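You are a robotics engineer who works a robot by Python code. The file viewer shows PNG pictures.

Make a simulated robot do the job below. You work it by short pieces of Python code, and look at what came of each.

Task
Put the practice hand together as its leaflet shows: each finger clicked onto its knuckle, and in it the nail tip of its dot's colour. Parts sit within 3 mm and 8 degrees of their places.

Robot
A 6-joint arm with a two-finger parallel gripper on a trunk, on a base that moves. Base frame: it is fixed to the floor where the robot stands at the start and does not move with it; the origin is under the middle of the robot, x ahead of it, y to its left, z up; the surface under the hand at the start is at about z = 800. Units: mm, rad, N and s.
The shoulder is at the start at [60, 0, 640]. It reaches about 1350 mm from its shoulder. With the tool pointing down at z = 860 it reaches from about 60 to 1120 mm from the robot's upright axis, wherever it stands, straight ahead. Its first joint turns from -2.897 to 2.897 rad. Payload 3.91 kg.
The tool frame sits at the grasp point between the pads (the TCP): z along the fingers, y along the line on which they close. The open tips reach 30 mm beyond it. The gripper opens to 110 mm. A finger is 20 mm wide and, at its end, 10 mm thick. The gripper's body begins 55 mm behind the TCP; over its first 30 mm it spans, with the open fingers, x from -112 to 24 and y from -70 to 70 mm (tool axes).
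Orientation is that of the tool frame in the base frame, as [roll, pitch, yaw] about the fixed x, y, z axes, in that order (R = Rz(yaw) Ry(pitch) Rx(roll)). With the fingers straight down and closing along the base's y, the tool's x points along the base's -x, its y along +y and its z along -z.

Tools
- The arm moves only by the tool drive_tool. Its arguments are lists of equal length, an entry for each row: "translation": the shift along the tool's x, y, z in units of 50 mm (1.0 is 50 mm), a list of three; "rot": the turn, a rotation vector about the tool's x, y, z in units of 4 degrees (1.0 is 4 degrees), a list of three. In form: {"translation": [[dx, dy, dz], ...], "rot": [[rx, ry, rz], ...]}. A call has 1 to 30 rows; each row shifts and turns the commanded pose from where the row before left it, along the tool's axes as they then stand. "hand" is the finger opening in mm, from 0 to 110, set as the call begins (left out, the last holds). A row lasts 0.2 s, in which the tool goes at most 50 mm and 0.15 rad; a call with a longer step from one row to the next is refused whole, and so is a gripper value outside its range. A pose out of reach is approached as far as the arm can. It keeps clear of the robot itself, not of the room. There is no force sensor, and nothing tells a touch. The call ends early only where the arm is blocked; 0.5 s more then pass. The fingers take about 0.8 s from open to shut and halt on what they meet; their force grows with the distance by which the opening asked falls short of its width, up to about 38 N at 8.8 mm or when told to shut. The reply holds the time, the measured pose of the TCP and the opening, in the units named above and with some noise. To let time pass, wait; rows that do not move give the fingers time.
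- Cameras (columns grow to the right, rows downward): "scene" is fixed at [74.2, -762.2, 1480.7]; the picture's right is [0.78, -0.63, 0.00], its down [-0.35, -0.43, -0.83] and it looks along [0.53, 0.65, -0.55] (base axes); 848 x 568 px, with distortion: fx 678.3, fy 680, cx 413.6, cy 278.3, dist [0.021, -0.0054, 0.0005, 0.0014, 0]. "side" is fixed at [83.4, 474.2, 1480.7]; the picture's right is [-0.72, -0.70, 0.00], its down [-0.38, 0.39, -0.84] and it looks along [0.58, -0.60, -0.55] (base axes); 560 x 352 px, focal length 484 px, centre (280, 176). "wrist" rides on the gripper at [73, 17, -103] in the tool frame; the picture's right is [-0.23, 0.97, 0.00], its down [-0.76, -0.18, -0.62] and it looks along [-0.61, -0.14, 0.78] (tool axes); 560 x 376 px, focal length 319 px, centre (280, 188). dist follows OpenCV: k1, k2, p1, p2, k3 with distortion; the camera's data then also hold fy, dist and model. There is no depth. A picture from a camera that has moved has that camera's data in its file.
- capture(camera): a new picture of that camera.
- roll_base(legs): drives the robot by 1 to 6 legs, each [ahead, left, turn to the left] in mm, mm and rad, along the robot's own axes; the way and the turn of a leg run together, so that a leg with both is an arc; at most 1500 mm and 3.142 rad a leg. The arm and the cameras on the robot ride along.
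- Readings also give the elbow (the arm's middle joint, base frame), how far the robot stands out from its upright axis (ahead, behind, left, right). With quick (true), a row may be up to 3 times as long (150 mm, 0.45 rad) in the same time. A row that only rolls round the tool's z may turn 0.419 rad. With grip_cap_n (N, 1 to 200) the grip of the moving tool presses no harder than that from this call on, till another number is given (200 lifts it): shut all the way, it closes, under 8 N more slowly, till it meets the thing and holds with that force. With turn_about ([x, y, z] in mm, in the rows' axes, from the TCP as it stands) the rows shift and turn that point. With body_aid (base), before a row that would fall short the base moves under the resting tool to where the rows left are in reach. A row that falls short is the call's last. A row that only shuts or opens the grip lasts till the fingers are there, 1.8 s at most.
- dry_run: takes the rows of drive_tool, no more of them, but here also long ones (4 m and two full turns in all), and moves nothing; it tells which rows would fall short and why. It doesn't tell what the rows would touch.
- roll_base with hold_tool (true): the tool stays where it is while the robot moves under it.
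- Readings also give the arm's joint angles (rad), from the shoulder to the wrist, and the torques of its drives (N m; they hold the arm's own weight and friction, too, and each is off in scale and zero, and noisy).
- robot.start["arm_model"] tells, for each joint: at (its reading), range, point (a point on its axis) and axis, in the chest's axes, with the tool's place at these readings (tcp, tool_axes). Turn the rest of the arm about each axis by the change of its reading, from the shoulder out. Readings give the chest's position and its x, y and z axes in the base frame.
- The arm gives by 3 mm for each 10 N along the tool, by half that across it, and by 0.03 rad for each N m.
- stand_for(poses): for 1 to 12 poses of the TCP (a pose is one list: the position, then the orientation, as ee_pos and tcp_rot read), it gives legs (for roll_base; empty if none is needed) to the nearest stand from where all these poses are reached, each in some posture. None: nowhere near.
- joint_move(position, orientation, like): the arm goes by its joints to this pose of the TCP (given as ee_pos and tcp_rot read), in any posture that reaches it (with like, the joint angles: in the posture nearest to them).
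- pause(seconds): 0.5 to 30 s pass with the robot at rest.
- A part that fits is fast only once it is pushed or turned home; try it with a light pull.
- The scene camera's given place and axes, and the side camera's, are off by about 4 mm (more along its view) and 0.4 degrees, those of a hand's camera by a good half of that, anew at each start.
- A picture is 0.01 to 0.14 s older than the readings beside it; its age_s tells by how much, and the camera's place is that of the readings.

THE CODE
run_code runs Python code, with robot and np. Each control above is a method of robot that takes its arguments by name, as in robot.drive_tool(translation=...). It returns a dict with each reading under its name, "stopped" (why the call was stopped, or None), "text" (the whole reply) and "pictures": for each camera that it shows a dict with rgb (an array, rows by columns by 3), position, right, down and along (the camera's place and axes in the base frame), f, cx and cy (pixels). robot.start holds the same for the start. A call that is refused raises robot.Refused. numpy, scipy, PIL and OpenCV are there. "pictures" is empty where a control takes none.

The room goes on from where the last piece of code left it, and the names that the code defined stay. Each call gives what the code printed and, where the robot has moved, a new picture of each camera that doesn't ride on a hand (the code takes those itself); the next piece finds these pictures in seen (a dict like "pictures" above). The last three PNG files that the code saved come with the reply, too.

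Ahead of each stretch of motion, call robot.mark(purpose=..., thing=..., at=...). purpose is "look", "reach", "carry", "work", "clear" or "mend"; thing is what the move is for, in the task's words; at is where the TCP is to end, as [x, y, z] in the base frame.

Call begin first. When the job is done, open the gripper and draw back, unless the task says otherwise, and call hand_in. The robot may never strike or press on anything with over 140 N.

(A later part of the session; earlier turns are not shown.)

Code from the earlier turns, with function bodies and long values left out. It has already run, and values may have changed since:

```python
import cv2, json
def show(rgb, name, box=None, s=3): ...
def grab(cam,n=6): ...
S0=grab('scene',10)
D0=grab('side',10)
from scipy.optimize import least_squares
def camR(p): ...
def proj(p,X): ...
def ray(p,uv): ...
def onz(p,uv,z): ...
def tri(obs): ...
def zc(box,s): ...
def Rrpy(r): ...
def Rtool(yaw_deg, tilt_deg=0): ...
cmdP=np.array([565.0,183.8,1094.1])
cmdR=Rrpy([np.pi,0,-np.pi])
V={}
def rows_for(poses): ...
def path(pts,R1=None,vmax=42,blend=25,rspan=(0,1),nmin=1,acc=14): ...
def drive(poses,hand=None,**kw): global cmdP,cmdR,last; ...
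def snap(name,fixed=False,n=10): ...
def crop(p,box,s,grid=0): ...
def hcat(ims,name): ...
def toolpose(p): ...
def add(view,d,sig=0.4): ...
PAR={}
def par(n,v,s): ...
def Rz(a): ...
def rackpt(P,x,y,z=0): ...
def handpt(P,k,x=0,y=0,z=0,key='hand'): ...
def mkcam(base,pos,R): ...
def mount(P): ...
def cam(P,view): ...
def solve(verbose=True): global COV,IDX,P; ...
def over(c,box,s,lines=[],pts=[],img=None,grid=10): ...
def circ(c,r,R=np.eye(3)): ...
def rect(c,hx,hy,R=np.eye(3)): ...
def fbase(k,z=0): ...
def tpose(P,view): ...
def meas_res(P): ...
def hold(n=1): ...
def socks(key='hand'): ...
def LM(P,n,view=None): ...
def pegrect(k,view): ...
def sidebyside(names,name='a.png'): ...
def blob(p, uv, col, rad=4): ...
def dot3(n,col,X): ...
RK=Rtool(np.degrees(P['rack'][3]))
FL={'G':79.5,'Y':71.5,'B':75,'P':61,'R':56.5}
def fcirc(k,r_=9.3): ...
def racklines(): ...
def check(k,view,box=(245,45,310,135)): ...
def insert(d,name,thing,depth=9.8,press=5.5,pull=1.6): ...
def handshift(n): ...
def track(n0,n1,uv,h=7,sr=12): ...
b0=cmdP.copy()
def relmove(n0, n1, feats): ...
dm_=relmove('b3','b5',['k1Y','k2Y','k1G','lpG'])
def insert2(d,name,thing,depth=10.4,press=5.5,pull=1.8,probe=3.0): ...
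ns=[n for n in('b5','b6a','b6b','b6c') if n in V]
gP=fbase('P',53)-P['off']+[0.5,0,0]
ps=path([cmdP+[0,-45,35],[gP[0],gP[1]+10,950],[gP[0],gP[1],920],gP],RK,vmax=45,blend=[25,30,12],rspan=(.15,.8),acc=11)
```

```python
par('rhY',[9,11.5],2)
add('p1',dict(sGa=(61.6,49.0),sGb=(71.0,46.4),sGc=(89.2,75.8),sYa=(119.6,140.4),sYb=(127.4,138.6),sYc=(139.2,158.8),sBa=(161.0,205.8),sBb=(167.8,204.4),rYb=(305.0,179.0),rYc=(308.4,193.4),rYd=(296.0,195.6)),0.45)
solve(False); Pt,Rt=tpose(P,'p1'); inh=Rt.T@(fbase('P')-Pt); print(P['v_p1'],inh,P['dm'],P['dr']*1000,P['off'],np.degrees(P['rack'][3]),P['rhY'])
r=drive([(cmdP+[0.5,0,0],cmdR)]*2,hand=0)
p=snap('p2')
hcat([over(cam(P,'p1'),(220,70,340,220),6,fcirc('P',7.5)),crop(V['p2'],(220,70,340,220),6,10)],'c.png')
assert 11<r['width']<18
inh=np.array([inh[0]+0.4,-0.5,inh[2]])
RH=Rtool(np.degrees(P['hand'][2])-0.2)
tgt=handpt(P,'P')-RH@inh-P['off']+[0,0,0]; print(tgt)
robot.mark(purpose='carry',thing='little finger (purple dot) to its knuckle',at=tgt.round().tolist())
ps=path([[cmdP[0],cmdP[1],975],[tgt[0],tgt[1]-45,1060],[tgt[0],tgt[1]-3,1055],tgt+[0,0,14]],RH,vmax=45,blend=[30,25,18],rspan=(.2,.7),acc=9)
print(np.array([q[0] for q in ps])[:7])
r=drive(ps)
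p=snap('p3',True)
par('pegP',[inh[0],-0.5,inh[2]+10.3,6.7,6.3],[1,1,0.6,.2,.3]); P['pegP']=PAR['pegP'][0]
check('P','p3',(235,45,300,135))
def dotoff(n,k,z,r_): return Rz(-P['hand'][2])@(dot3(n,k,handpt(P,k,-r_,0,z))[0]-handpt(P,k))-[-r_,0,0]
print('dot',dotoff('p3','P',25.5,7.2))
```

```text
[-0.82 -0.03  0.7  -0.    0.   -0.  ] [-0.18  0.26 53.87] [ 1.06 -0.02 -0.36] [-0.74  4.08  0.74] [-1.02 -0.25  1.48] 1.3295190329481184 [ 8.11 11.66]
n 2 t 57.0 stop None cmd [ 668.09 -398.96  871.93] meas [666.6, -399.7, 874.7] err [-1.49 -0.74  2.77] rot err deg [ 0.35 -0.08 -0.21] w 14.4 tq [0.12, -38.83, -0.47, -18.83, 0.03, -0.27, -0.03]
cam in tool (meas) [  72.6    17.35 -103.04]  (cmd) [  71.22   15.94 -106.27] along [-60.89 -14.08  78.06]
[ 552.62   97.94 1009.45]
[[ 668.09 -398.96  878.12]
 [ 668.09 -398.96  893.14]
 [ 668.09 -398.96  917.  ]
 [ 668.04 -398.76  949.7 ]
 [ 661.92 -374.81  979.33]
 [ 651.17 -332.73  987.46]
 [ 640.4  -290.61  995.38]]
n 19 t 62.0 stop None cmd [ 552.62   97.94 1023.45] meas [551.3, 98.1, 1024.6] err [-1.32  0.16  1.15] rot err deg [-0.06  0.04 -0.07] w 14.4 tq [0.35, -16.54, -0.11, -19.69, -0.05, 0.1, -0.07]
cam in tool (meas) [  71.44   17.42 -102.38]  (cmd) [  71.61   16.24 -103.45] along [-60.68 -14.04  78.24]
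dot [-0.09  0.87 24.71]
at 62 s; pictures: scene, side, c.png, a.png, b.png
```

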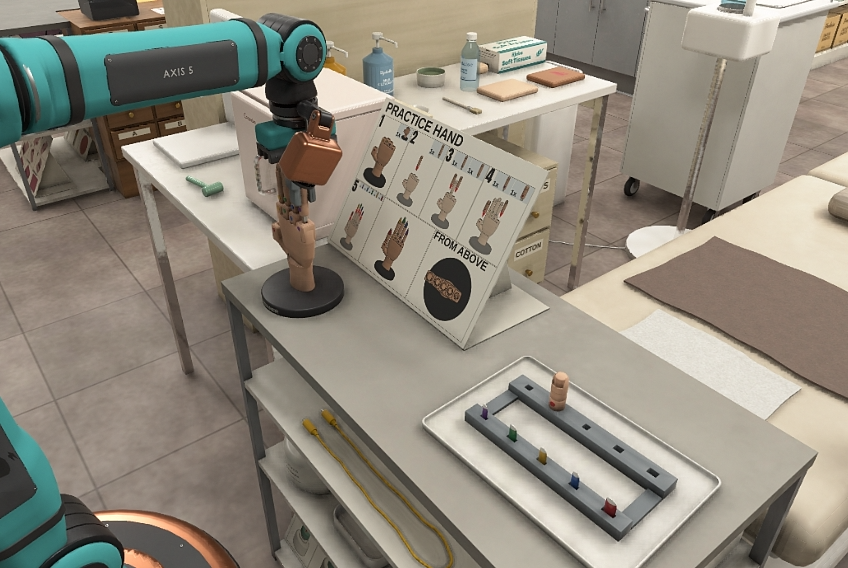

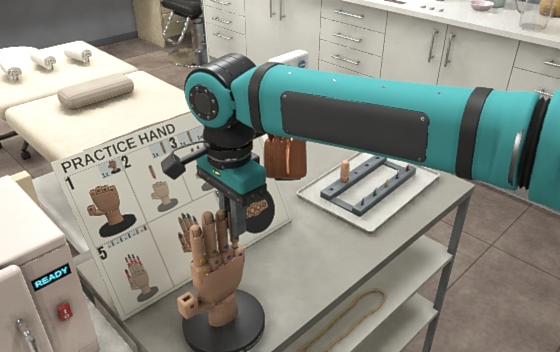

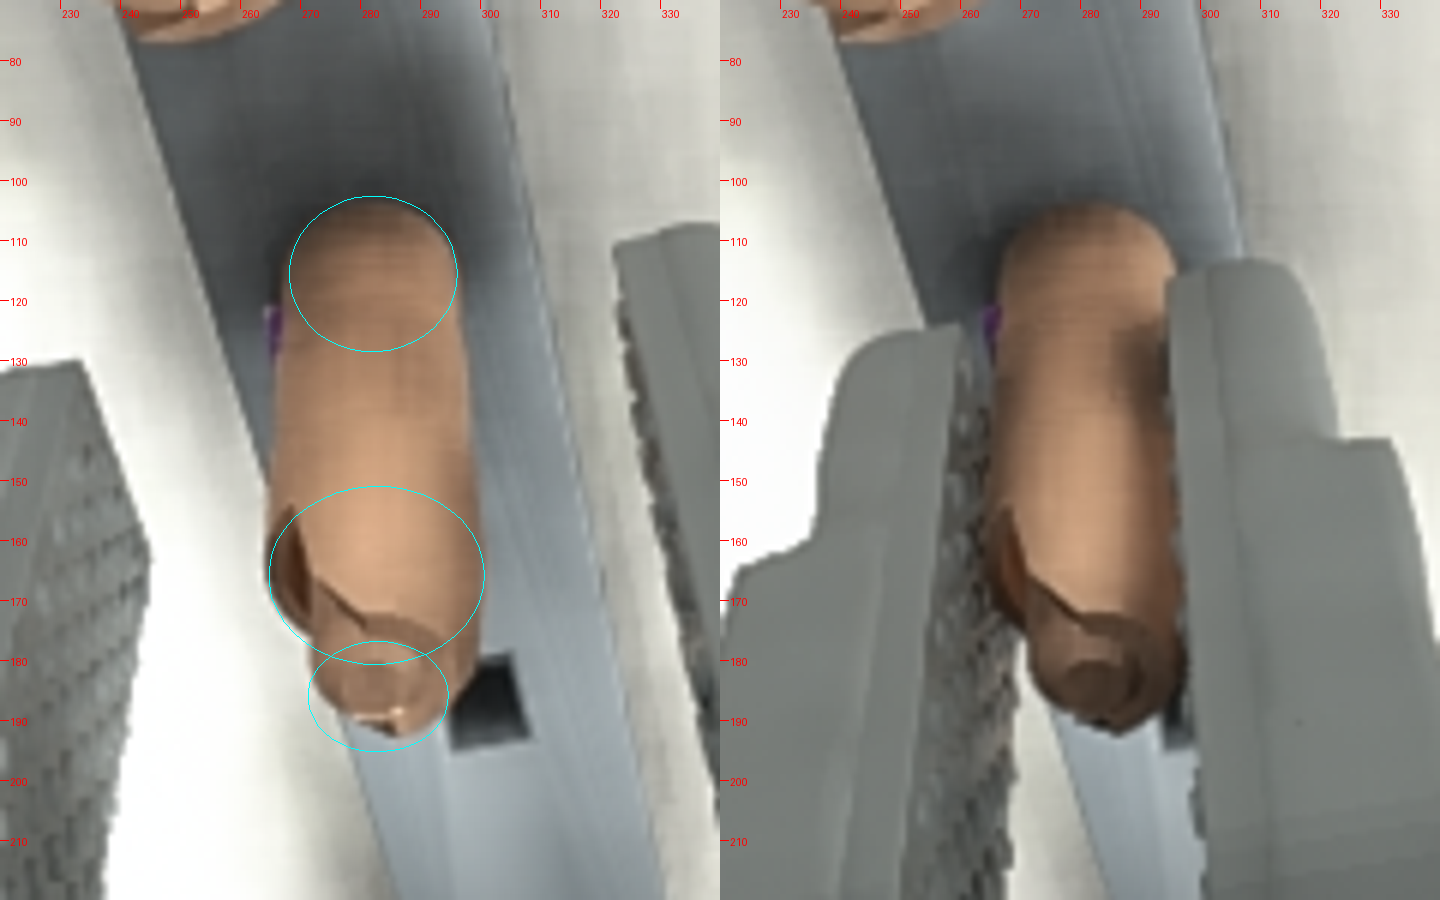

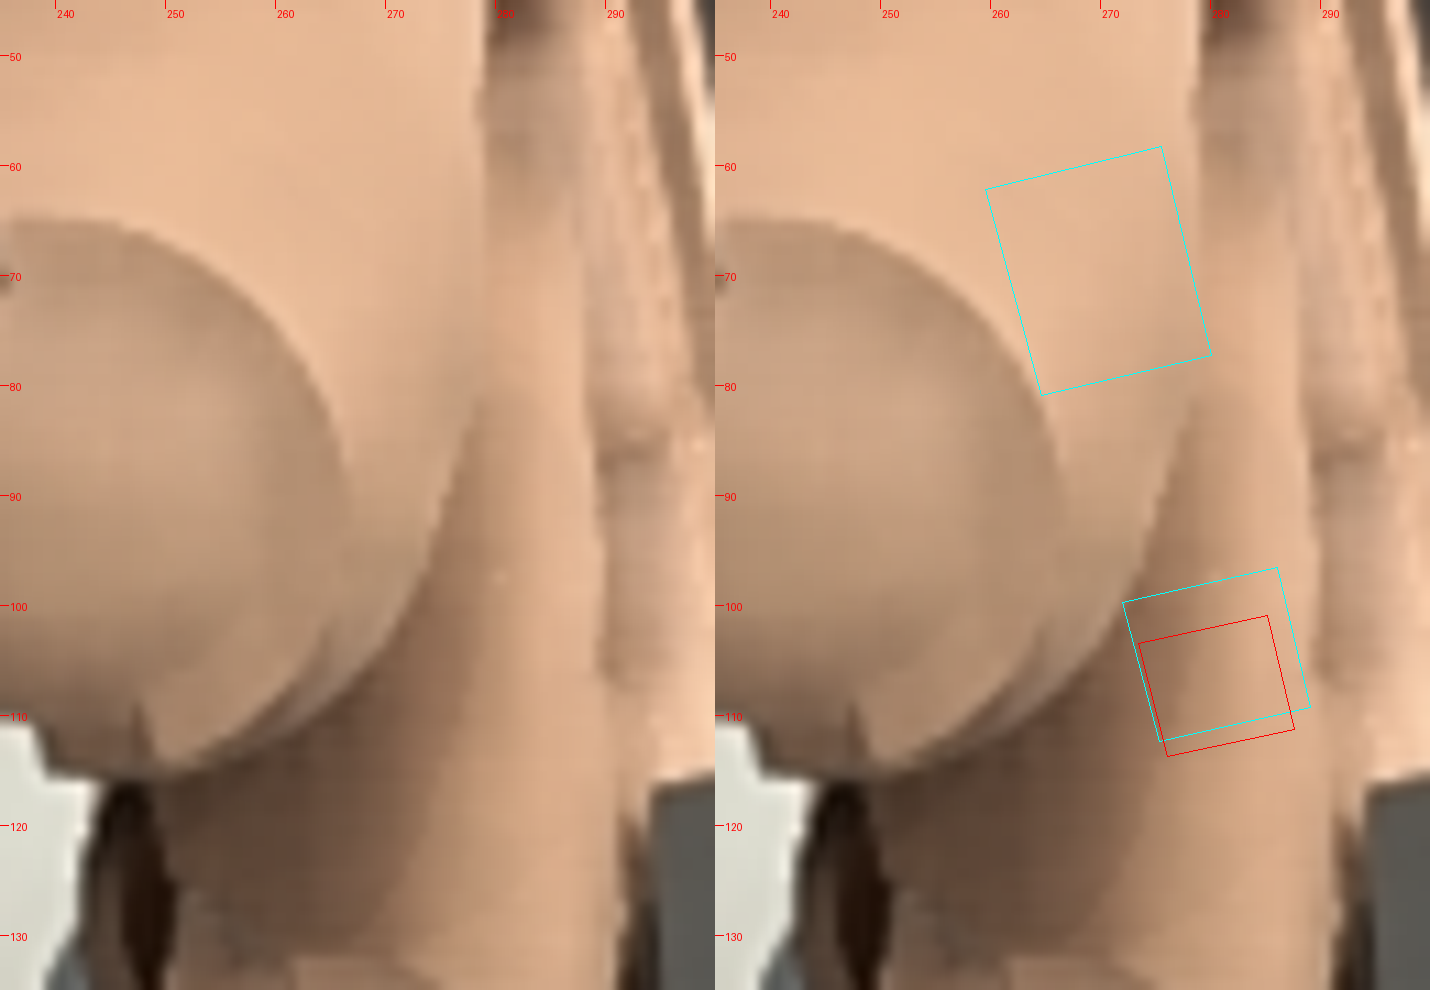

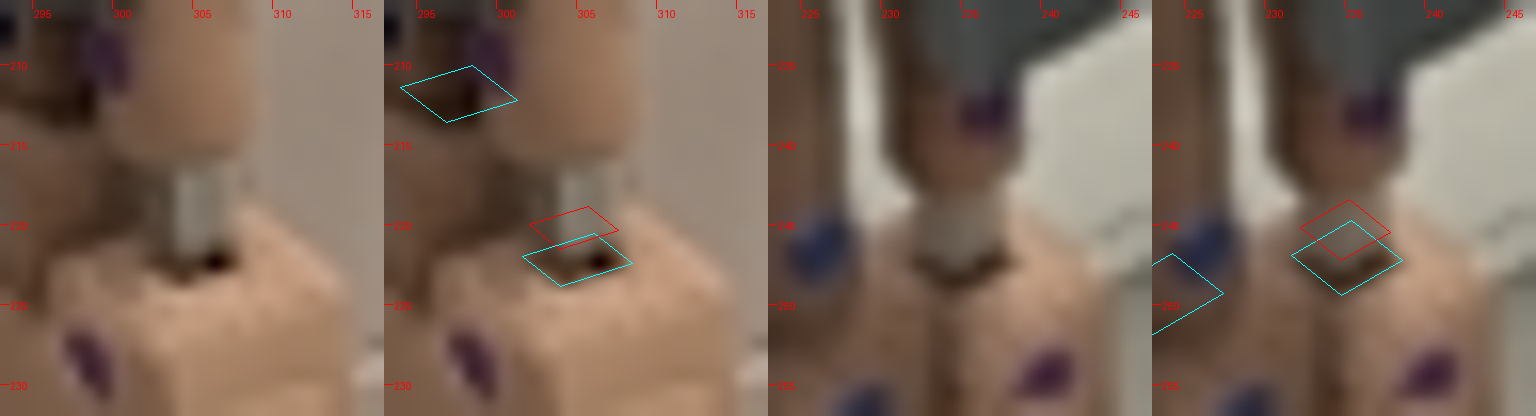

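```python
r=drive([(cmdP+[0,0,-1.2],cmdR),(cmdP+[0,0,-1.7],cmdR)])
p=snap('p4',True)
print('dot',dotoff('p4','P',23.5,7.2))
ns=['p3','p4']
def fx(ns,k,name,s=22,dz=3):
    ims=[]
    for c_,sfx in((cam(P,'S'),'_s'),(cam(P,'D'),'_d')):
        u,v=proj(c_,handpt(P,k,0,0,dz))[0].astype(int); bx=(u-8,v-10,u+9,v+8)
        ims+=[over(c_,bx,s,socks(),img=V[n+sfx],grid=5) for n in ns]
    hcat(ims,name)
fx(ns,'P','a.png')
hcat([crop(V[n],(190,0,330,230),5,10) for n in ns],'b.png')
for uv in[(235.5,71),(247.5,109),(263,137)]: print(uv,track('p3','p4',uv))
```

```text
n 2 t 62.6 stop None cmd [ 552.62   97.94 1021.75] meas [551.0, 96.8, 1023.6] err [-1.62 -1.14  1.85] rot err deg [-0.06  0.04 -0.07] w 14.4 tq [0.31, -16.25, -0.28, -19.73, -0.12, 0.12, -0.06]
cam in tool (meas) [  73.86   17.79 -102.28]  (cmd) [  72.72   16.39 -104.05] along [-60.73 -13.98  78.2 ]
dot [ 0.21  0.58 23.8 ]
(235.5, 71) (array([232.83,  69.33]), 0.97)
(247.5, 109) (array([245.67, 108.5 ]), 0.96)
(263, 137) (array([262.  , 136.83]), 0.966)
at 63 s; pictures: scene, side, a.png, b.png
```

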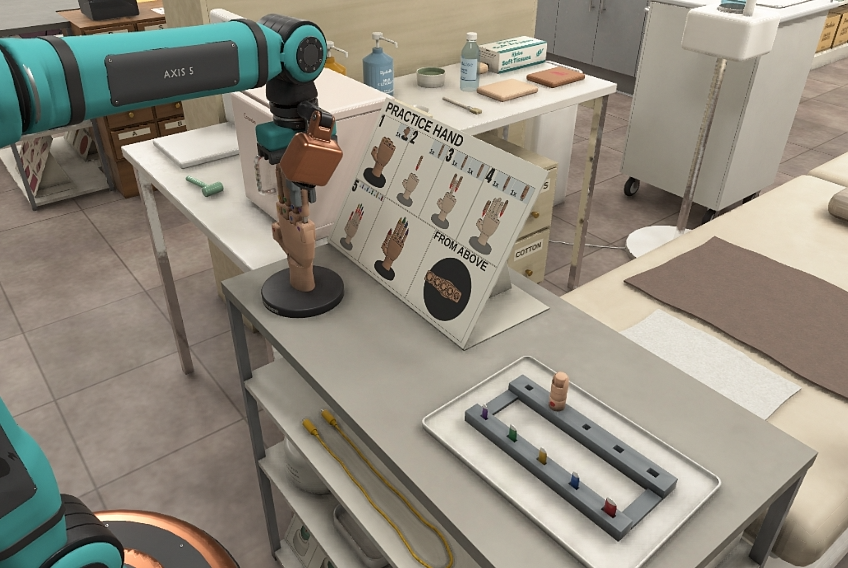

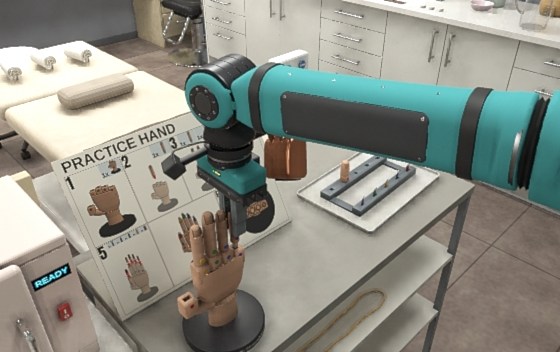

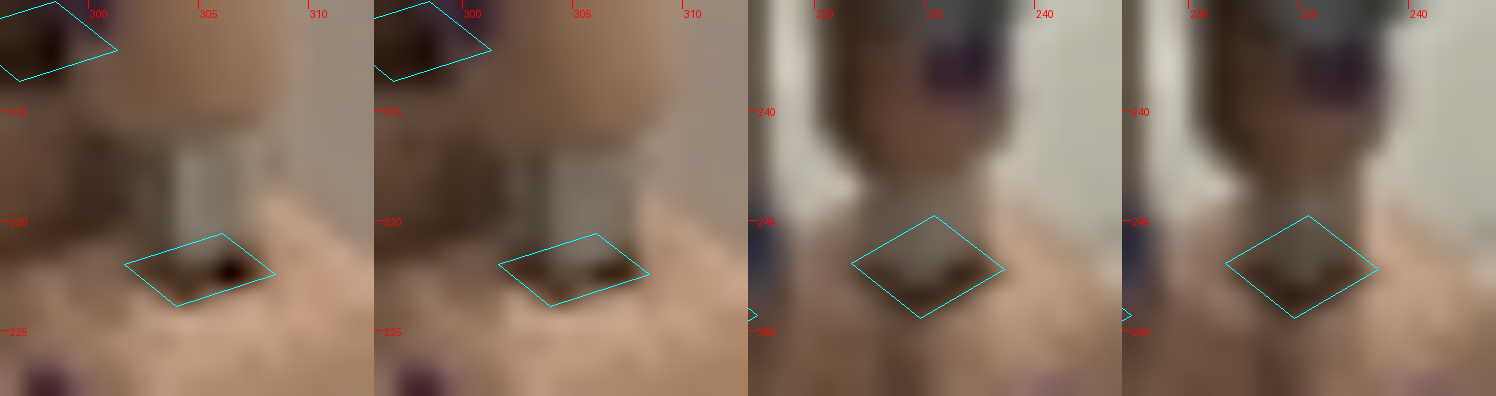

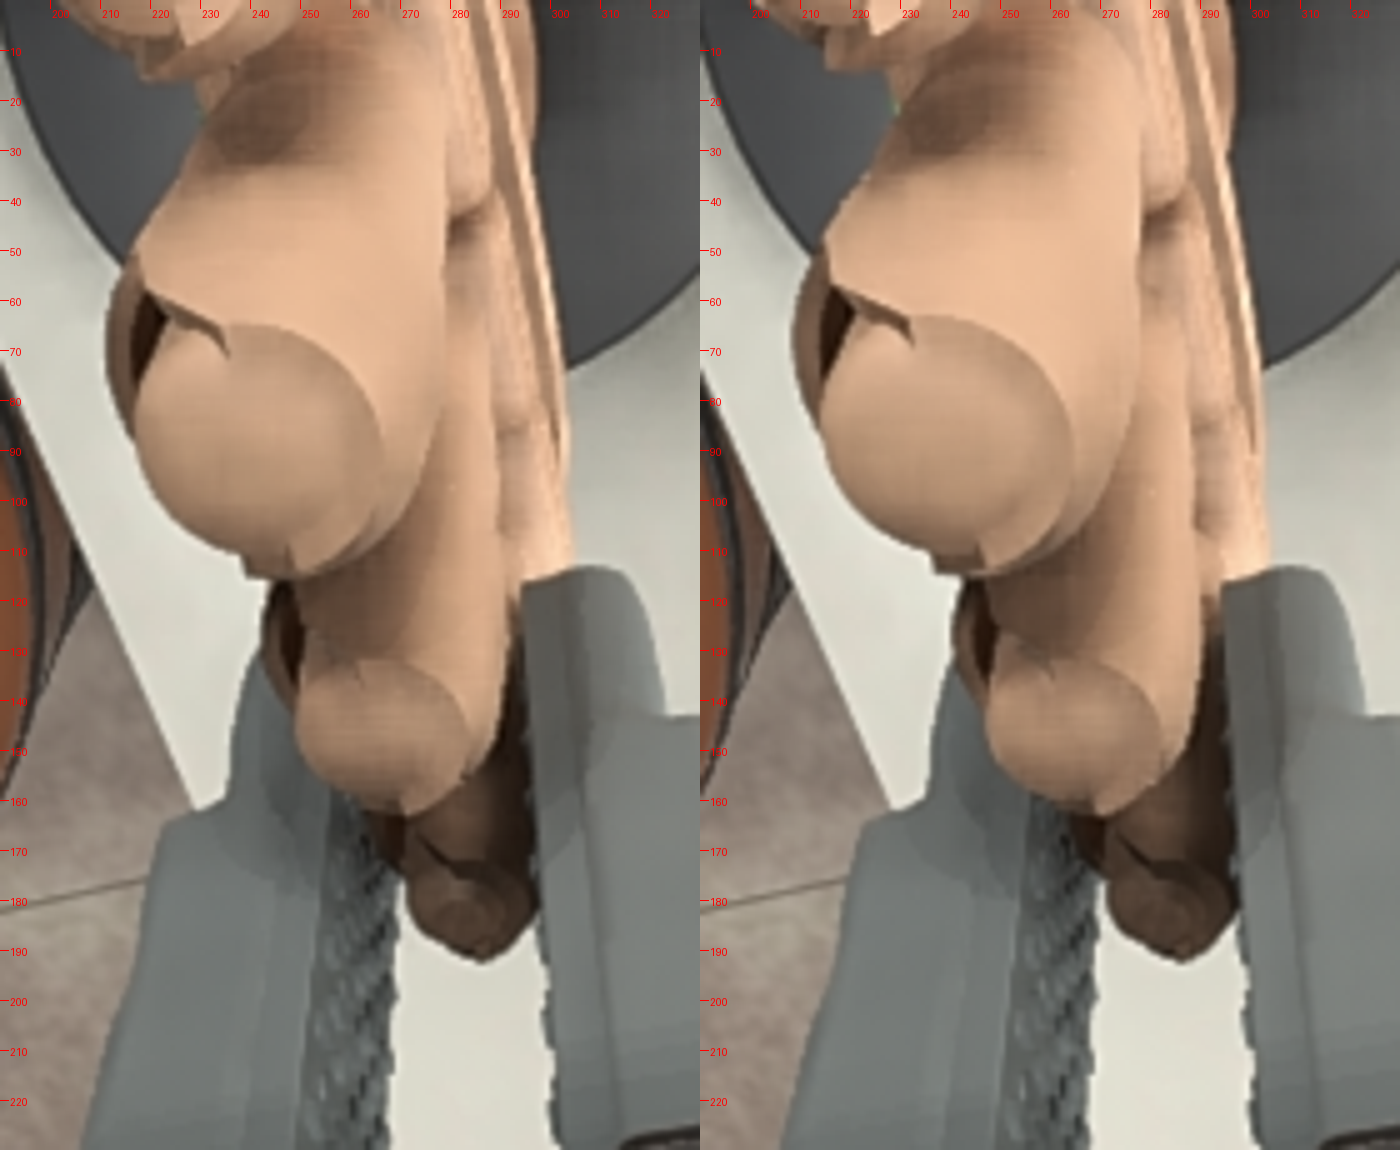

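```python
ok=insert2(np.array([0.1,0.05,2.0]),'p5','click little finger onto its knuckle',depth=10.2)
ns=[n for n in('p4','p5a','p5b','p5c') if n in V]
hcat([crop(V[n+'_s'],(290,200,320,235),12,10) for n in ns],'a.png')
hcat([crop(V[n+'_d'],(220,226,250,263),12,10) for n in ns],'b.png')
for n,z in zip(ns[1:],(19,12,12)): print(n,dotoff(n,'P',z,7.2))
```

```text
n 3 t 63.4 stop None cmd [ 552.52   97.89 1016.75] meas [550.3, 96.2, 1019.8] err [-2.22 -1.69  3.05] rot err deg [-0.06  0.04 -0.07] w 14.4 tq [0.62, -14.32, -0.28, -18.15, -0.38, -0.04, -0.02]
force ~ 3.2
cam in tool (meas) [  73.8    18.49 -103.98]  (cmd) [  72.08   16.52 -106.95] along [-60.63 -13.86  78.31]
n 5 t 64.6 stop None cmd [ 552.52   97.89 1004.05] meas [551.7, 98.3, 1010.4] err [-0.82  0.41  6.35] rot err deg [ 0.16 -0.33  0.1 ] w 14.4 tq [1.21, -9.59, -0.19, -13.49, -0.66, 0.06, 0.05]
force ~ 12.5
cam in tool (meas) [  72.83   16.72 -104.29]  (cmd) [  72.91   15.17 -110.95] along [-60.67 -14.15  78.22]
n 3 t 65.5 stop None cmd [ 552.52   97.89 1011.35] meas [551.8, 98.3, 1010.4] err [-0.72  0.41 -0.95] rot err deg [ 0.05 -0.21  0.1 ] w 14.4 tq [0.75, -18.51, -0.29, -23.38, -0.64, 0.0, 0.03]
force ~ -7.3
cam in tool (meas) [  72.08   15.74 -103.17]  (cmd) [  72.37   14.5  -102.35] along [-60.64 -14.22  78.23]
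p5a [-0.2   0.34 21.15]
p5b [-0.04  0.82 10.95]
p5c [ 0.05  1.06 10.91]
at 66 s; pictures: scene, side, a.png, b.png
```

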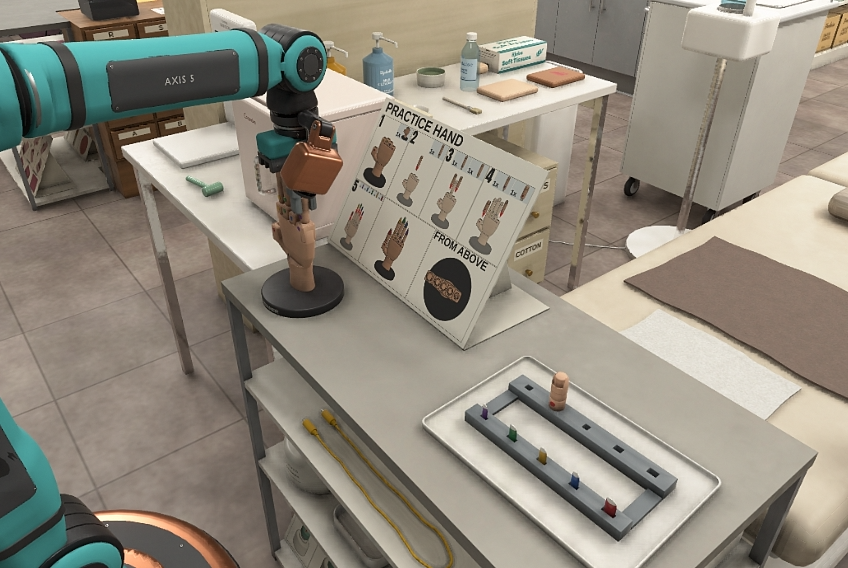

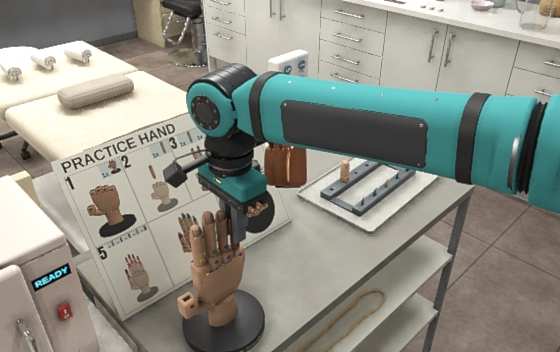

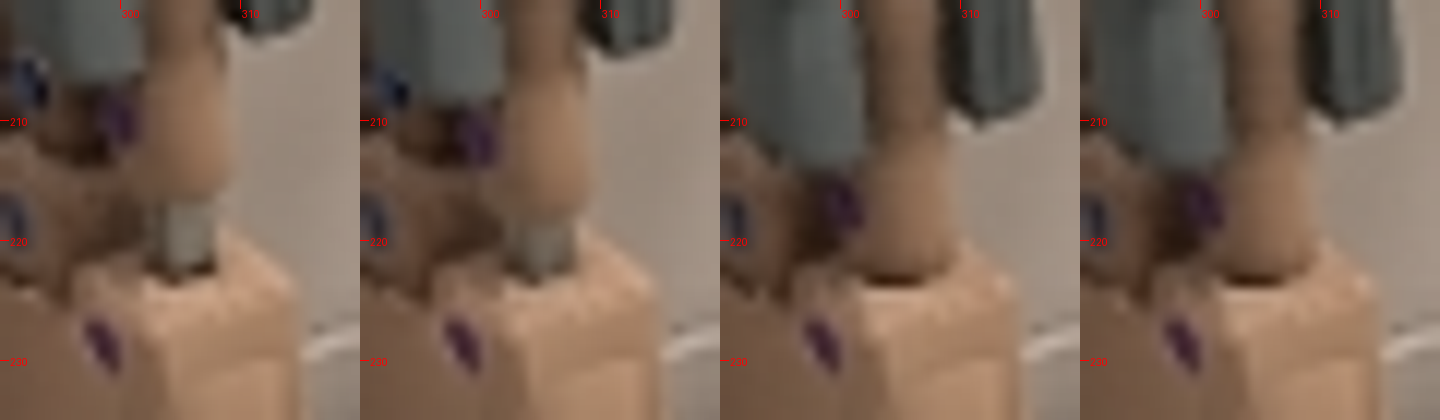

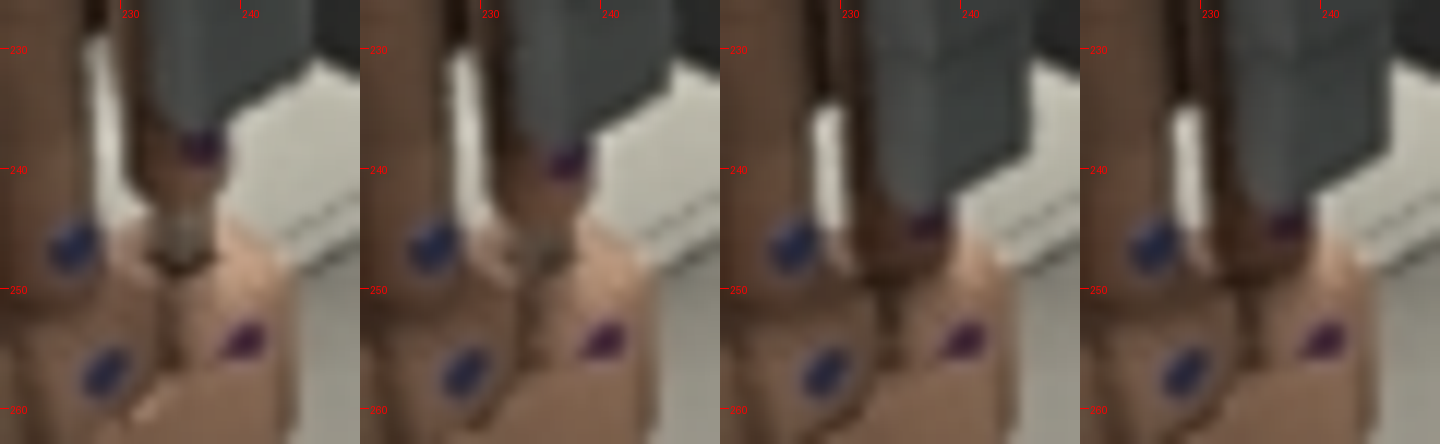

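```python
cS,cD,cW=cam(P,'S'),cam(P,'D'),cam(P,'w0')
print('cabinet btn',tri([(cS,(294,180)),(cD,(65,311)),(cW,(461,116))]))
print('READY',tri([(cD,(51,277)),(cW,(520,159))]))
print('handle',tri([(cS,(256,157)),(cD,(18,320))]),tri([(cS,(256,157)),(cW,(518,48))]))
hcat([crop(V['p1_s'],(225,60,390,260),4,10),crop(D0,(0,180,130,352),5,10)],'a.png')
crop(V['p1_s'],(540,290,700,440),7,10).save('b.png')
# leaflet plane and rectified picture of the finished hand
print(tri([(cS,(329,243)),(cD,(122,320))]),tri([(cS,(464,350)),(cD,(292,222))]),tri([(cS,(387,97)),(cD,(52,158))]))
```

```text
cabinet btn (array([667.93, 339.63, 909.54]), [array([-0.7,  0. ]), array([-0. ,  0.5]), array([-1.1,  1.8])])
READY (array([658.55, 345.07, 994.51]), [array([-1.4, -1.4]), array([-1.8, -3.2])])
handle (array([633.69, 403.03, 956.75]), [array([ 3.1, -5.2]), array([4.5, 7.7])]) (array([587.8 , 336.3 , 978.46]), [array([-3.1,  0.8]), array([-4.5,  9.5])])
(array([686.8 , 252.85, 800.56]), [array([ 0.4, -0.5]), array([0.4, 0.6])]) (array([ 665.44, -162.03,  799.37]), [array([-0.5,  0.7]), array([-0.3, -0.5])]) (array([ 830.97,  243.83, 1067.97]), [array([ 0.4, -1.2]), array([0.6, 1.3])])
at 66 s; pictures: a.png, b.png
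```

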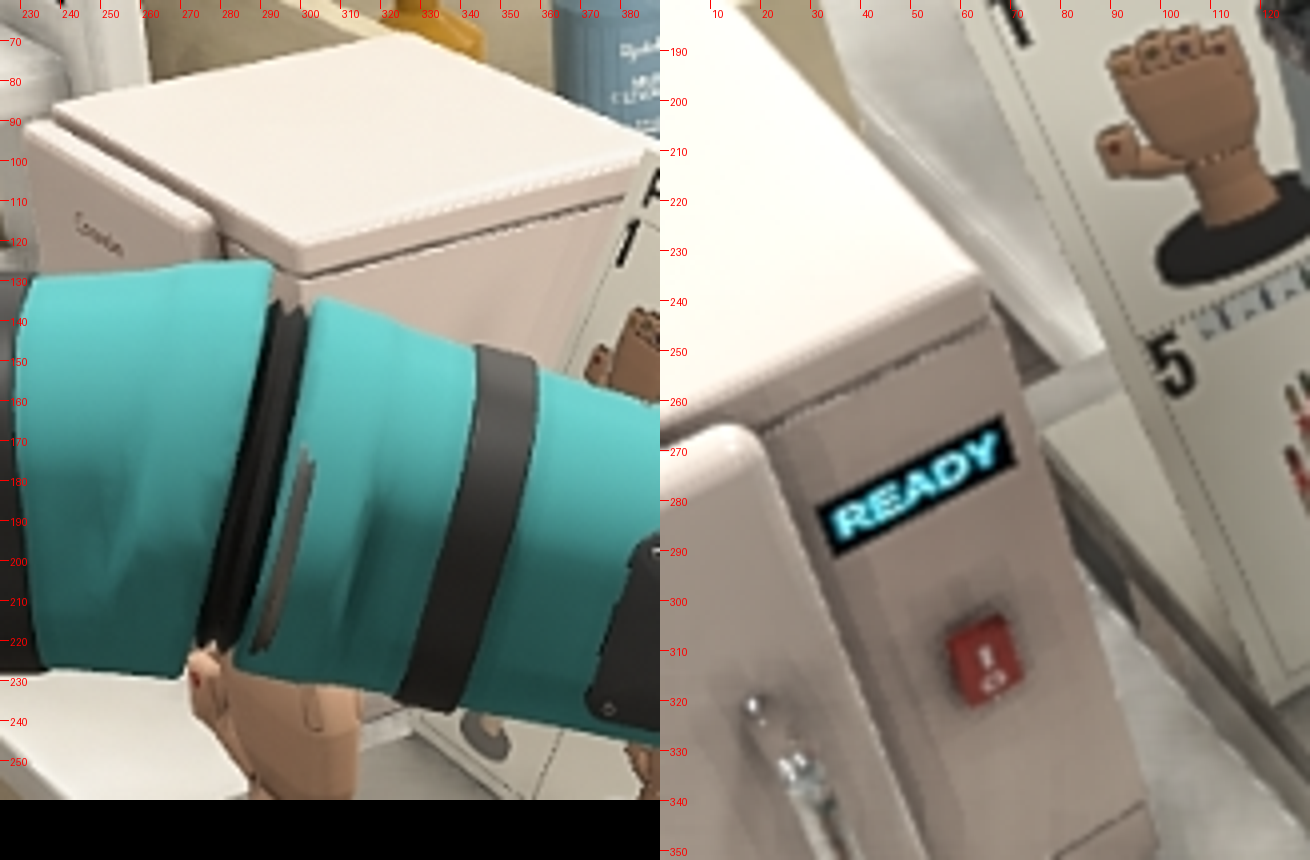

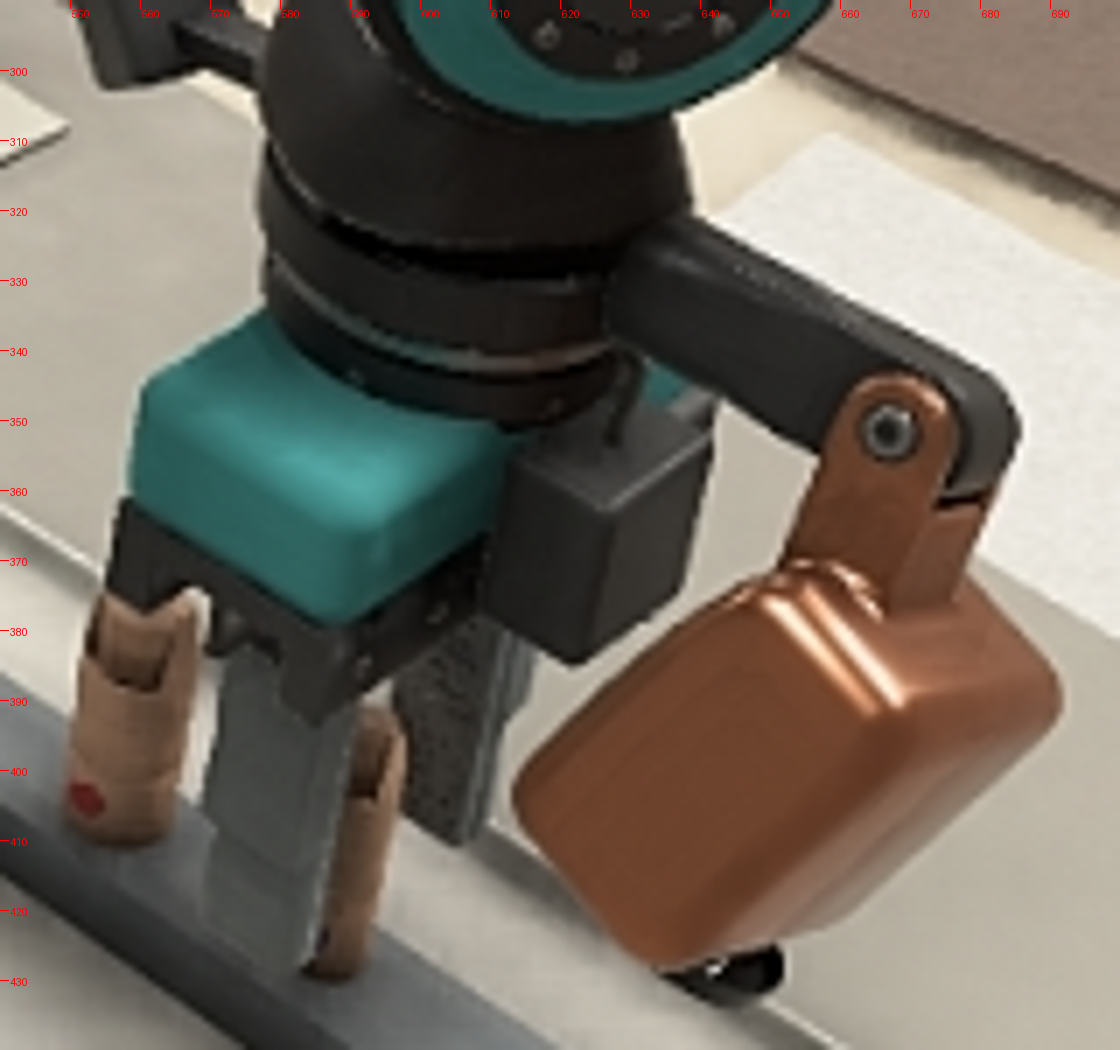

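```python
def on_tool_plane(c,uv,view,y):
    Pt,Rt=tpose(P,view); o=Rt.T@(c['position']-Pt); d=Rt.T@ray(c,uv); return o+d*(y-o[1])/d[1]
for uv in [(643,434),(633,429),(613,404),(622,385),(585,393)]:
    print(uv,[on_tool_plane(cS,uv,'p1',y) for y in(-25,-10,0)])
def tb(view,pts): Pt,Rt=tpose(P,view); return np.array(pts)@Rt.T+Pt
box=lambda x0,x1,y0,y1,z:[(x0,y0,z),(x1,y0,z),(x1,y1,z),(x0,y1,z),(x0,y0,z)]
hcat([over(cD,(190,110,330,230),6,[tb('p5c',box(-112,-60,-25,25,-55)),tb('p5c',box(-24,24,-52,52,-55))],img=V['p5c_d']),over(cS,(250,110,350,220),6,[tb('p5c',box(-112,-60,-25,25,-55)),tb('p5c',box(-24,24,-52,52,-55))],img=V['p5c_s'])],'a.png')
TH=38
inhR=np.array([5+22*np.sin(np.radians(TH)),-0.4,30+22*np.cos(np.radians(TH))])
RKt=Rtool(np.degrees(P['rack'][3]),TH); RHt=Rtool(np.degrees(P['hand'][2]),TH)
gR=fbase('R')-RKt@inhR-P['off']+[0.6,0,-0.3]; hR=handpt(P,'R')-RHt@inhR-P['off']
print(gR,hR,RKt)
T,Q=rows_for([(gR+[0,0,60],RKt),(gR,RKt),(hR+[0,0,150],RHt),(hR,RHt)]); print(robot.dry_run(translation=T,rot=Q)['text'])
```

```text
(643, 434) [array([-87.8 , -25.  , -20.38]), array([-81.03, -10.  ,  -4.88]), array([-76.51,   0.  ,   5.45])]
(633, 429) [array([-74.73, -25.  , -18.13]), array([-67.61, -10.  ,  -2.58]), array([-62.86,   0.  ,   7.79])]
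(613, 404) [array([-43.45, -25.  , -34.98]), array([-35.5 , -10.  , -19.87]), array([-30.2,   0. ,  -9.8])]
(622, 385) [array([-49.3 , -25.  , -69.21]), array([-41.5 , -10.  , -55.01]), array([-36.3 ,   0.  , -45.54])]
(585, 393) [array([ -4.09, -25.  , -24.48]), array([  4.91, -10.  ,  -9.09]), array([10.9 ,  0.  ,  1.17])]
[ 666.74 -334.32  867.18] [558.02 210.97 959.02] [[-0.02  1.    0.01]
 [ 0.79  0.02 -0.62]
 [-0.62  0.   -0.79]]
every row is in reach
at 66 s; pictures: scene, side, a.png
```

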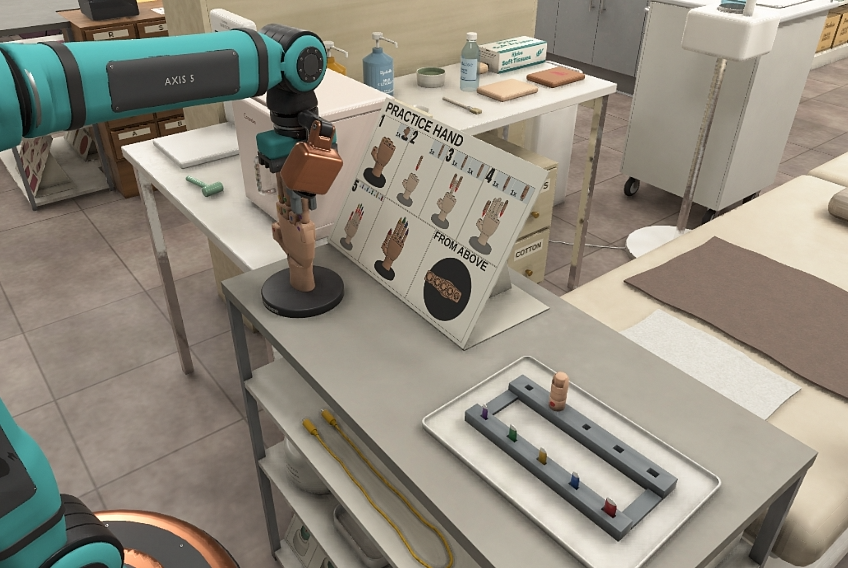

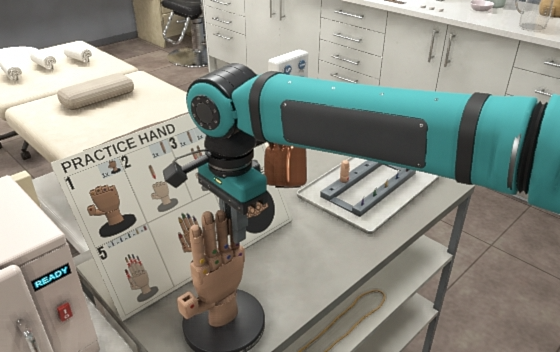

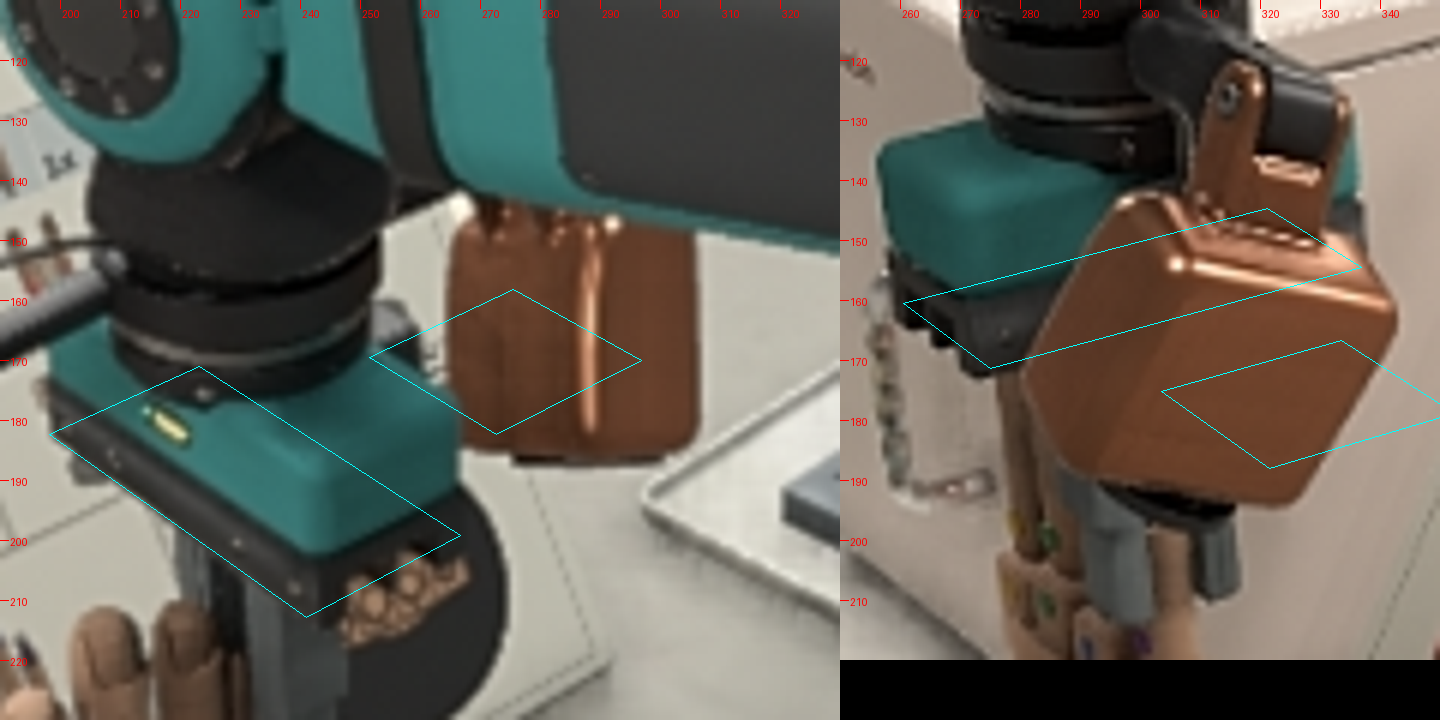

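```python
def intool(c,view):
    Pt,Rt=tpose(P,view); return mkcam(c,Rt.T@(c['position']-Pt),camR(c)@Rt)
A1,A2,A3,A4=intool(cS,'p1'),intool(cS,'p5c'),intool(cD,'p5c'),intool(cS,'w0')
COP={}
for n,(u1,u2) in dict(A=((613.1,402.9),(280.3,172)),B=((633.6,428.3),(290.8,190)),C=((654,370.7),(299,143)),D=((668.6,390),(306.3,154)),D2=((691,390),(342.5,162.5)),pin=((666.8,351.4),(315,126)),lens=((644,431),(305,194))).items():
    X,e=tri([(A1,u1),(A2,u2)]); COP[n]=X; print(n,X,e)
pts=list(COP.values())
hcat([over(A3,(190,110,330,230),6,pts=pts,img=V['p5c_d']),over(A4,(280,10,370,110),7,pts=pts,img=S0)],'a.png')
```

```text
A [-61.75 -60.42 -70.94] [array([-0.4,  0.7]), array([ 0.3, -0.5])]
B [-92.2  -61.52 -55.8 ] [array([-0.5,  0.9]), array([ 0.5, -0.7])]
C [ -86.83  -37.99 -119.12] [array([-1.8,  3. ]), array([ 1.4, -2.4])]
D [-108.88  -40.58 -110.2 ] [array([-1.1,  1.9]), array([ 0.9, -1.5])]
D2 [-111.51   11.05  -83.83] [array([-0.1,  0.2]), array([ 0.1, -0.2])]
pin [ -84.25  -12.35 -133.8 ] [array([-0.4,  0.6]), array([ 0.3, -0.5])]
lens [-96.6  -43.77 -45.03] [array([ 0.1, -0.2]), array([-0.1,  0.2])]
at 66 s; pictures: a.png
```

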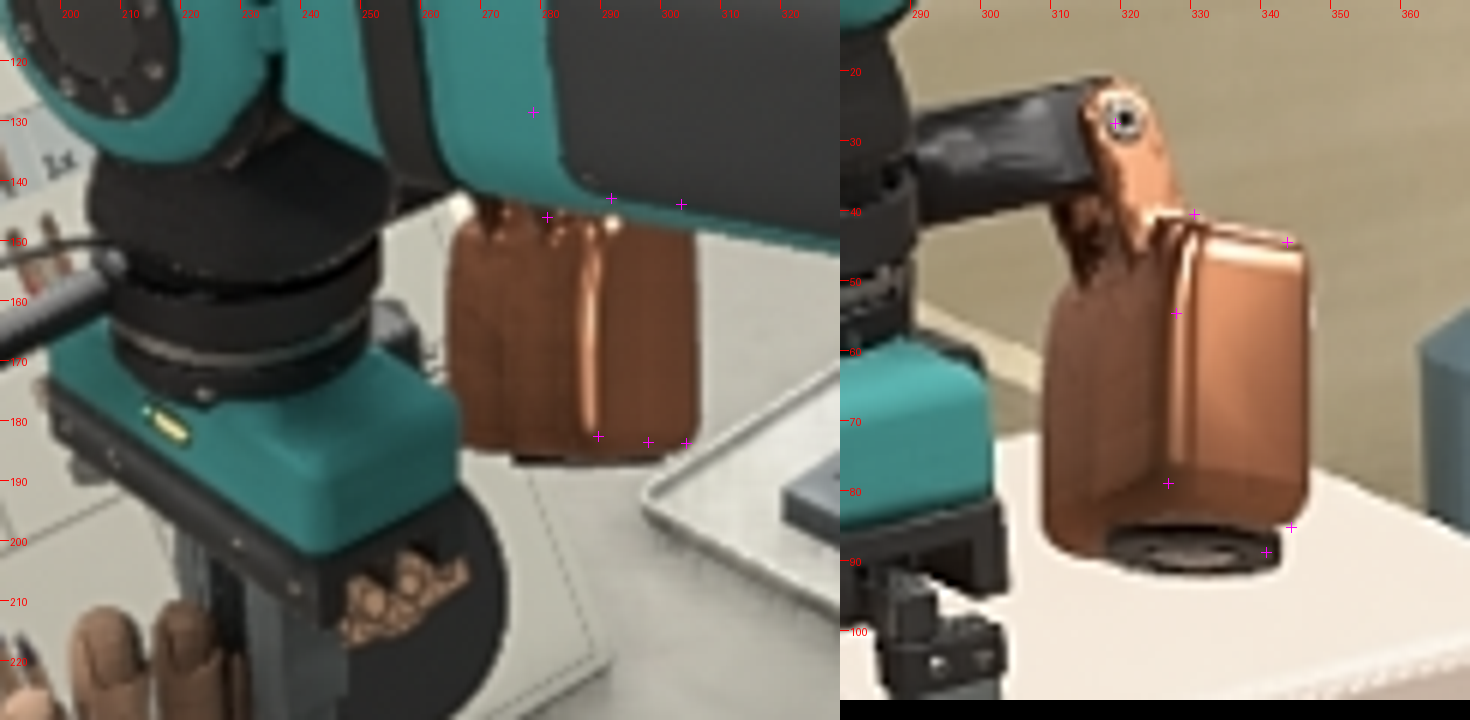

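```python
from matplotlib.path import Path as MP
```

```text
Traceback (most recent call last):
  File "code43", line 2, in <module>
    from matplotlib.path import Path as MP
ModuleNotFoundError: No module named 'matplotlib'
at 66 s; pictures: none, as the robot has not moved
```

```python
sil=[(A1,[(540+u/7,290+v/7) for u,v in[(508,795),(560,730),(775,562),(860,555),(985,575),(1062,680),(1058,725),(850,920),(788,945),(782,985),(735,1008),(680,990),(630,960),(530,840)]]),
(A2,[(250+(u-840)/6,110+v/6) for u,v in[(1020,370),(1060,295),(1125,195),(1165,190),(1350,230),(1398,300),(1395,335),(1305,500),(1240,522),(1190,526),(1100,500),(1055,460)]]),
(A3,[(190+u/6,110+v/6) for u,v in[(445,230),(470,150),(700,150),(702,425),(690,450),(665,466),(512,467),(450,450)]]),
(A4,[(280+(u-840)/7,10+v/7) for u,v in[(1042,340),(1060,290),(1160,215),(1290,228),(1312,260),(1310,500),(1283,560),(1230,577),(1140,575),(1060,552),(1042,520)]])]
g=np.stack(np.meshgrid(np.arange(-140,-30,1.5),np.arange(-90,40,1.5),np.arange(-140,0,1.5),indexing='ij'),-1).reshape(-1,3)
keep=np.ones(len(g),bool)
for c_,poly in sil:
    M=np.zeros((568*4,848*4),np.uint8); cv2.fillPoly(M,[np.round(np.array(poly)*4).astype(np.int32)],1)
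    uv=np.clip(np.round(proj(c_,g)*4).astype(int),0,[848*4-1,568*4-1]); keep&=M[uv[:,1],uv[:,0]]>0
HULL=g[keep]; print(HULL.min(0),HULL.max(0),HULL[HULL[:,2].argmax()])
for y0 in range(-70,30,10):
    h=HULL[(HULL[:,1]>=y0)&(HULL[:,1]<y0+10)]
    if len(h): print(y0,'zmax',h[:,2].max(),'at x',h[h[:,2]>h[:,2].max()-2][:,0].mean().round(),'x range',h[:,0].min(),h[:,0].max())
FR={'P':7.6,'B':8.7,'G':10,'Y':9.3,'R':11.5}
BODY=np.array([(x,y,z) for x in np.arange(-24,25,4) for y in np.arange(-52,53,4) for z in(-48,-60,-75,-90)]+[(x,y,z) for x in np.arange(-42,-23,3) for y in np.arange(-20,21,4) for z in(-70,-85,-100)])
def clearance(Pt,Rt,keys='PBGY',extra={}):
    out={}
    for nm,S in(('copper',HULL[::3]),('body',BODY)):
        X=S@Rt.T+Pt; best=(1e9,'')
        for k in keys:
            c_=handpt(P,k); dr=np.clip(np.linalg.norm(X[:,:2]-c_[:2],axis=1)-FR[k],0,None); dz=np.clip(X[:,2]-(c_[2]+FL[k]+extra.get(k,0)),0,None)
            best=min(best,(np.hypot(dr,dz).min().round(1),k))
        out[nm]=best
    return out
for th in(38,45,50,55,60):
    s_,c_=np.sin(np.radians(th)),np.cos(np.radians(th)); ih=np.array([6+24*s_,-0.4,30+24*c_]); Rt=Rtool(-2.8,th)
    print(th,handpt(P,'R')-Rt@ih,clearance(handpt(P,'R')-Rt@ih-[0,0,0],Rt))
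```

```text
[-123.5  -72.  -117.5] [-50.   25.5 -32. ] [-89.   -7.5 -32. ]
-70 zmax -56.0 at x -90.0 x range -96.5 -63.5
-60 zmax -45.5 at x -90.0 x range -107.0 -57.5
-50 zmax -41.0 at x -92.0 x range -114.5 -53.0
-40 zmax -36.5 at x -93.0 x range -120.5 -51.5
-30 zmax -35.0 at x -92.0 x range -123.5 -50.0
-20 zmax -33.5 at x -89.0 x range -123.5 -54.5
-10 zmax -32.0 at x -87.0 x range -120.5 -60.5
0 zmax -33.5 at x -82.0 x range -116.0 -66.5
10 zmax -36.5 at x -77.0 x range -111.5 -75.5
20 zmax -59.0 at x -85.0 x range -95.0 -84.5
38 [556.96 209.93 963.12] {'copper': (np.float64(1.3), 'Y'), 'body': (np.float64(44.3), 'Y')}
45 [557.12 213.16 961.24] {'copper': (np.float64(7.5), 'Y'), 'body': (np.float64(53.9), 'Y')}
50 [557.22 215.31 959.67] {'copper': (np.float64(13.6), 'Y'), 'body': (np.float64(60.4), 'Y')}
55 [557.32 217.31 957.91] {'copper': (np.float64(21.1), 'Y'), 'body': (np.float64(66.6), 'Y')}
60 [557.41 219.16 955.98] {'copper': (np.float64(29.4), 'Y'), 'body': (np.float64(72.5), 'Y')}
at 66 s; pictures: none, as the robot has not moved
```

```python
LB,LR,LT=np.array([686.8,252.9,800.6]),np.array([665.4,-162,799.4]),np.array([831,243.8,1068])
uu,vv=np.meshgrid(np.linspace(0,1,60),np.linspace(0,1,45)); LEAF=LB+uu.reshape(-1,1)*(LR-LB)+vv.reshape(-1,1)*(LT-LB)
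CAB=np.array([(x,y,z) for x,ys in((660,range(305,380,8)),(645,range(375,600,8))) for y in ys for z in range(800,1060,8)]+[(612,y,z) for y in(390,400,410) for z in range(880,990,8)],float)
SPH=[((73,17,-103),24),((0,0,-205),62),((0,0,-140),45),((0,38,-70),32),((0,-38,-70),32),((-88,-25,-75),52),((0,25,20),14),((0,-25,20),14)]
def envclear(ps):
    o={}
    for nm,E in(('leaflet',LEAF),('cabinet',CAB)):
        o[nm]=min((round(float(np.linalg.norm(E-(p_+R_@np.array(c_,float)),axis=1).min()-r_),1),i,j) for i,(p_,R_) in enumerate(ps) for j,(c_,r_) in enumerate(SPH))
    return o
TH=50
inhR=np.array([6+24*np.sin(np.radians(TH)),-0.4,30+24*np.cos(np.radians(TH))])
RKt=Rtool(np.degrees(P['rack'][3]),TH); RHt=Rtool(np.degrees(P['hand'][2]),TH)
gR=fbase('R')-RKt@inhR-P['off']+[0.6,0,-0.3]; hR=handpt(P,'R')-RHt@inhR-P['off']
ps=path([cmdP+[0,-45,25],[gR[0]-6,gR[1]+14,935],[gR[0],gR[1]+4,900],gR],RKt,vmax=45,blend=[25,30,12],rspan=(.18,.82),acc=11)
print(envclear(ps),envclear([(hR,RHt),(hR+[0,0,60],RHt)]),robot.dry_run(translation=rows_for(ps)[0],rot=rows_for(ps)[1])['text'])
robot.mark(purpose='clear',thing='little finger (purple dot)',at=cmdP.round().tolist())
r=drive(hold(1),hand=44)
p=snap('p6',True)
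robot.mark(purpose='reach',thing='thumb (red dot)',at=gR.round().tolist())
assert envclear(ps)['leaflet'][0]>12
r=drive(ps)
p=snap('r1',True)
print(r['joint angles'])
over(cam(P,'r1'),(0,0,400,250),4,fcirc('R',11.3)+racklines()).save('a.png')
hcat([crop(V['p6'],(190,0,340,250),4,10),crop(V['r1_d'],(170,200,255,325),8,10)],'b.png')
handshift('r1')
```

```text
{'leaflet': (21.6, 15, 0), 'cabinet': (152.9, 0, 0)} {'leaflet': (142.6, 0, 3), 'cabinet': (24.1, 0, 1)} every row is in reach
n 1 t 66.3 stop None cmd [ 552.52   97.89 1011.35] meas [550.9, 96.7, 1012.3] err [-1.62 -1.19  0.95] rot err deg [ 0.05 -0.21  0.1 ] w 44.6 tq [-0.54, -16.83, -0.26, -19.6, -0.14, 0.25, 0.02]
cam in tool (meas) [  73.66   17.26 -104.77]  (cmd) [  72.31   15.21 -105.85] along [-60.65 -14.2   78.22]
n 16 t 70.7 stop None cmd [ 666.63 -329.72  866.35] meas [665.0, -330.3, 869.5] err [-1.63 -0.58  3.15] rot err deg [0.09 0.13 0.19] w 44.6 tq [-0.39, -32.5, -0.35, -18.55, -0.89, 0.49, -0.02]
cam in tool (meas) [  74.57   16.76 -104.15]  (cmd) [  71.69   14.72 -105.91] along [-60.66 -14.32  78.19]
[0.281, 0.122, 0.0, 1.944, -1.012, 1.037, 1.798]
P [ 0.06 -0.03] B [-0.07 -0.02] G [-0.21 -0.03] Y [-0.13  0.09] R [-0.05 -0.02]
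at 71 s; pictures: scene, side, a.png, b.png
```

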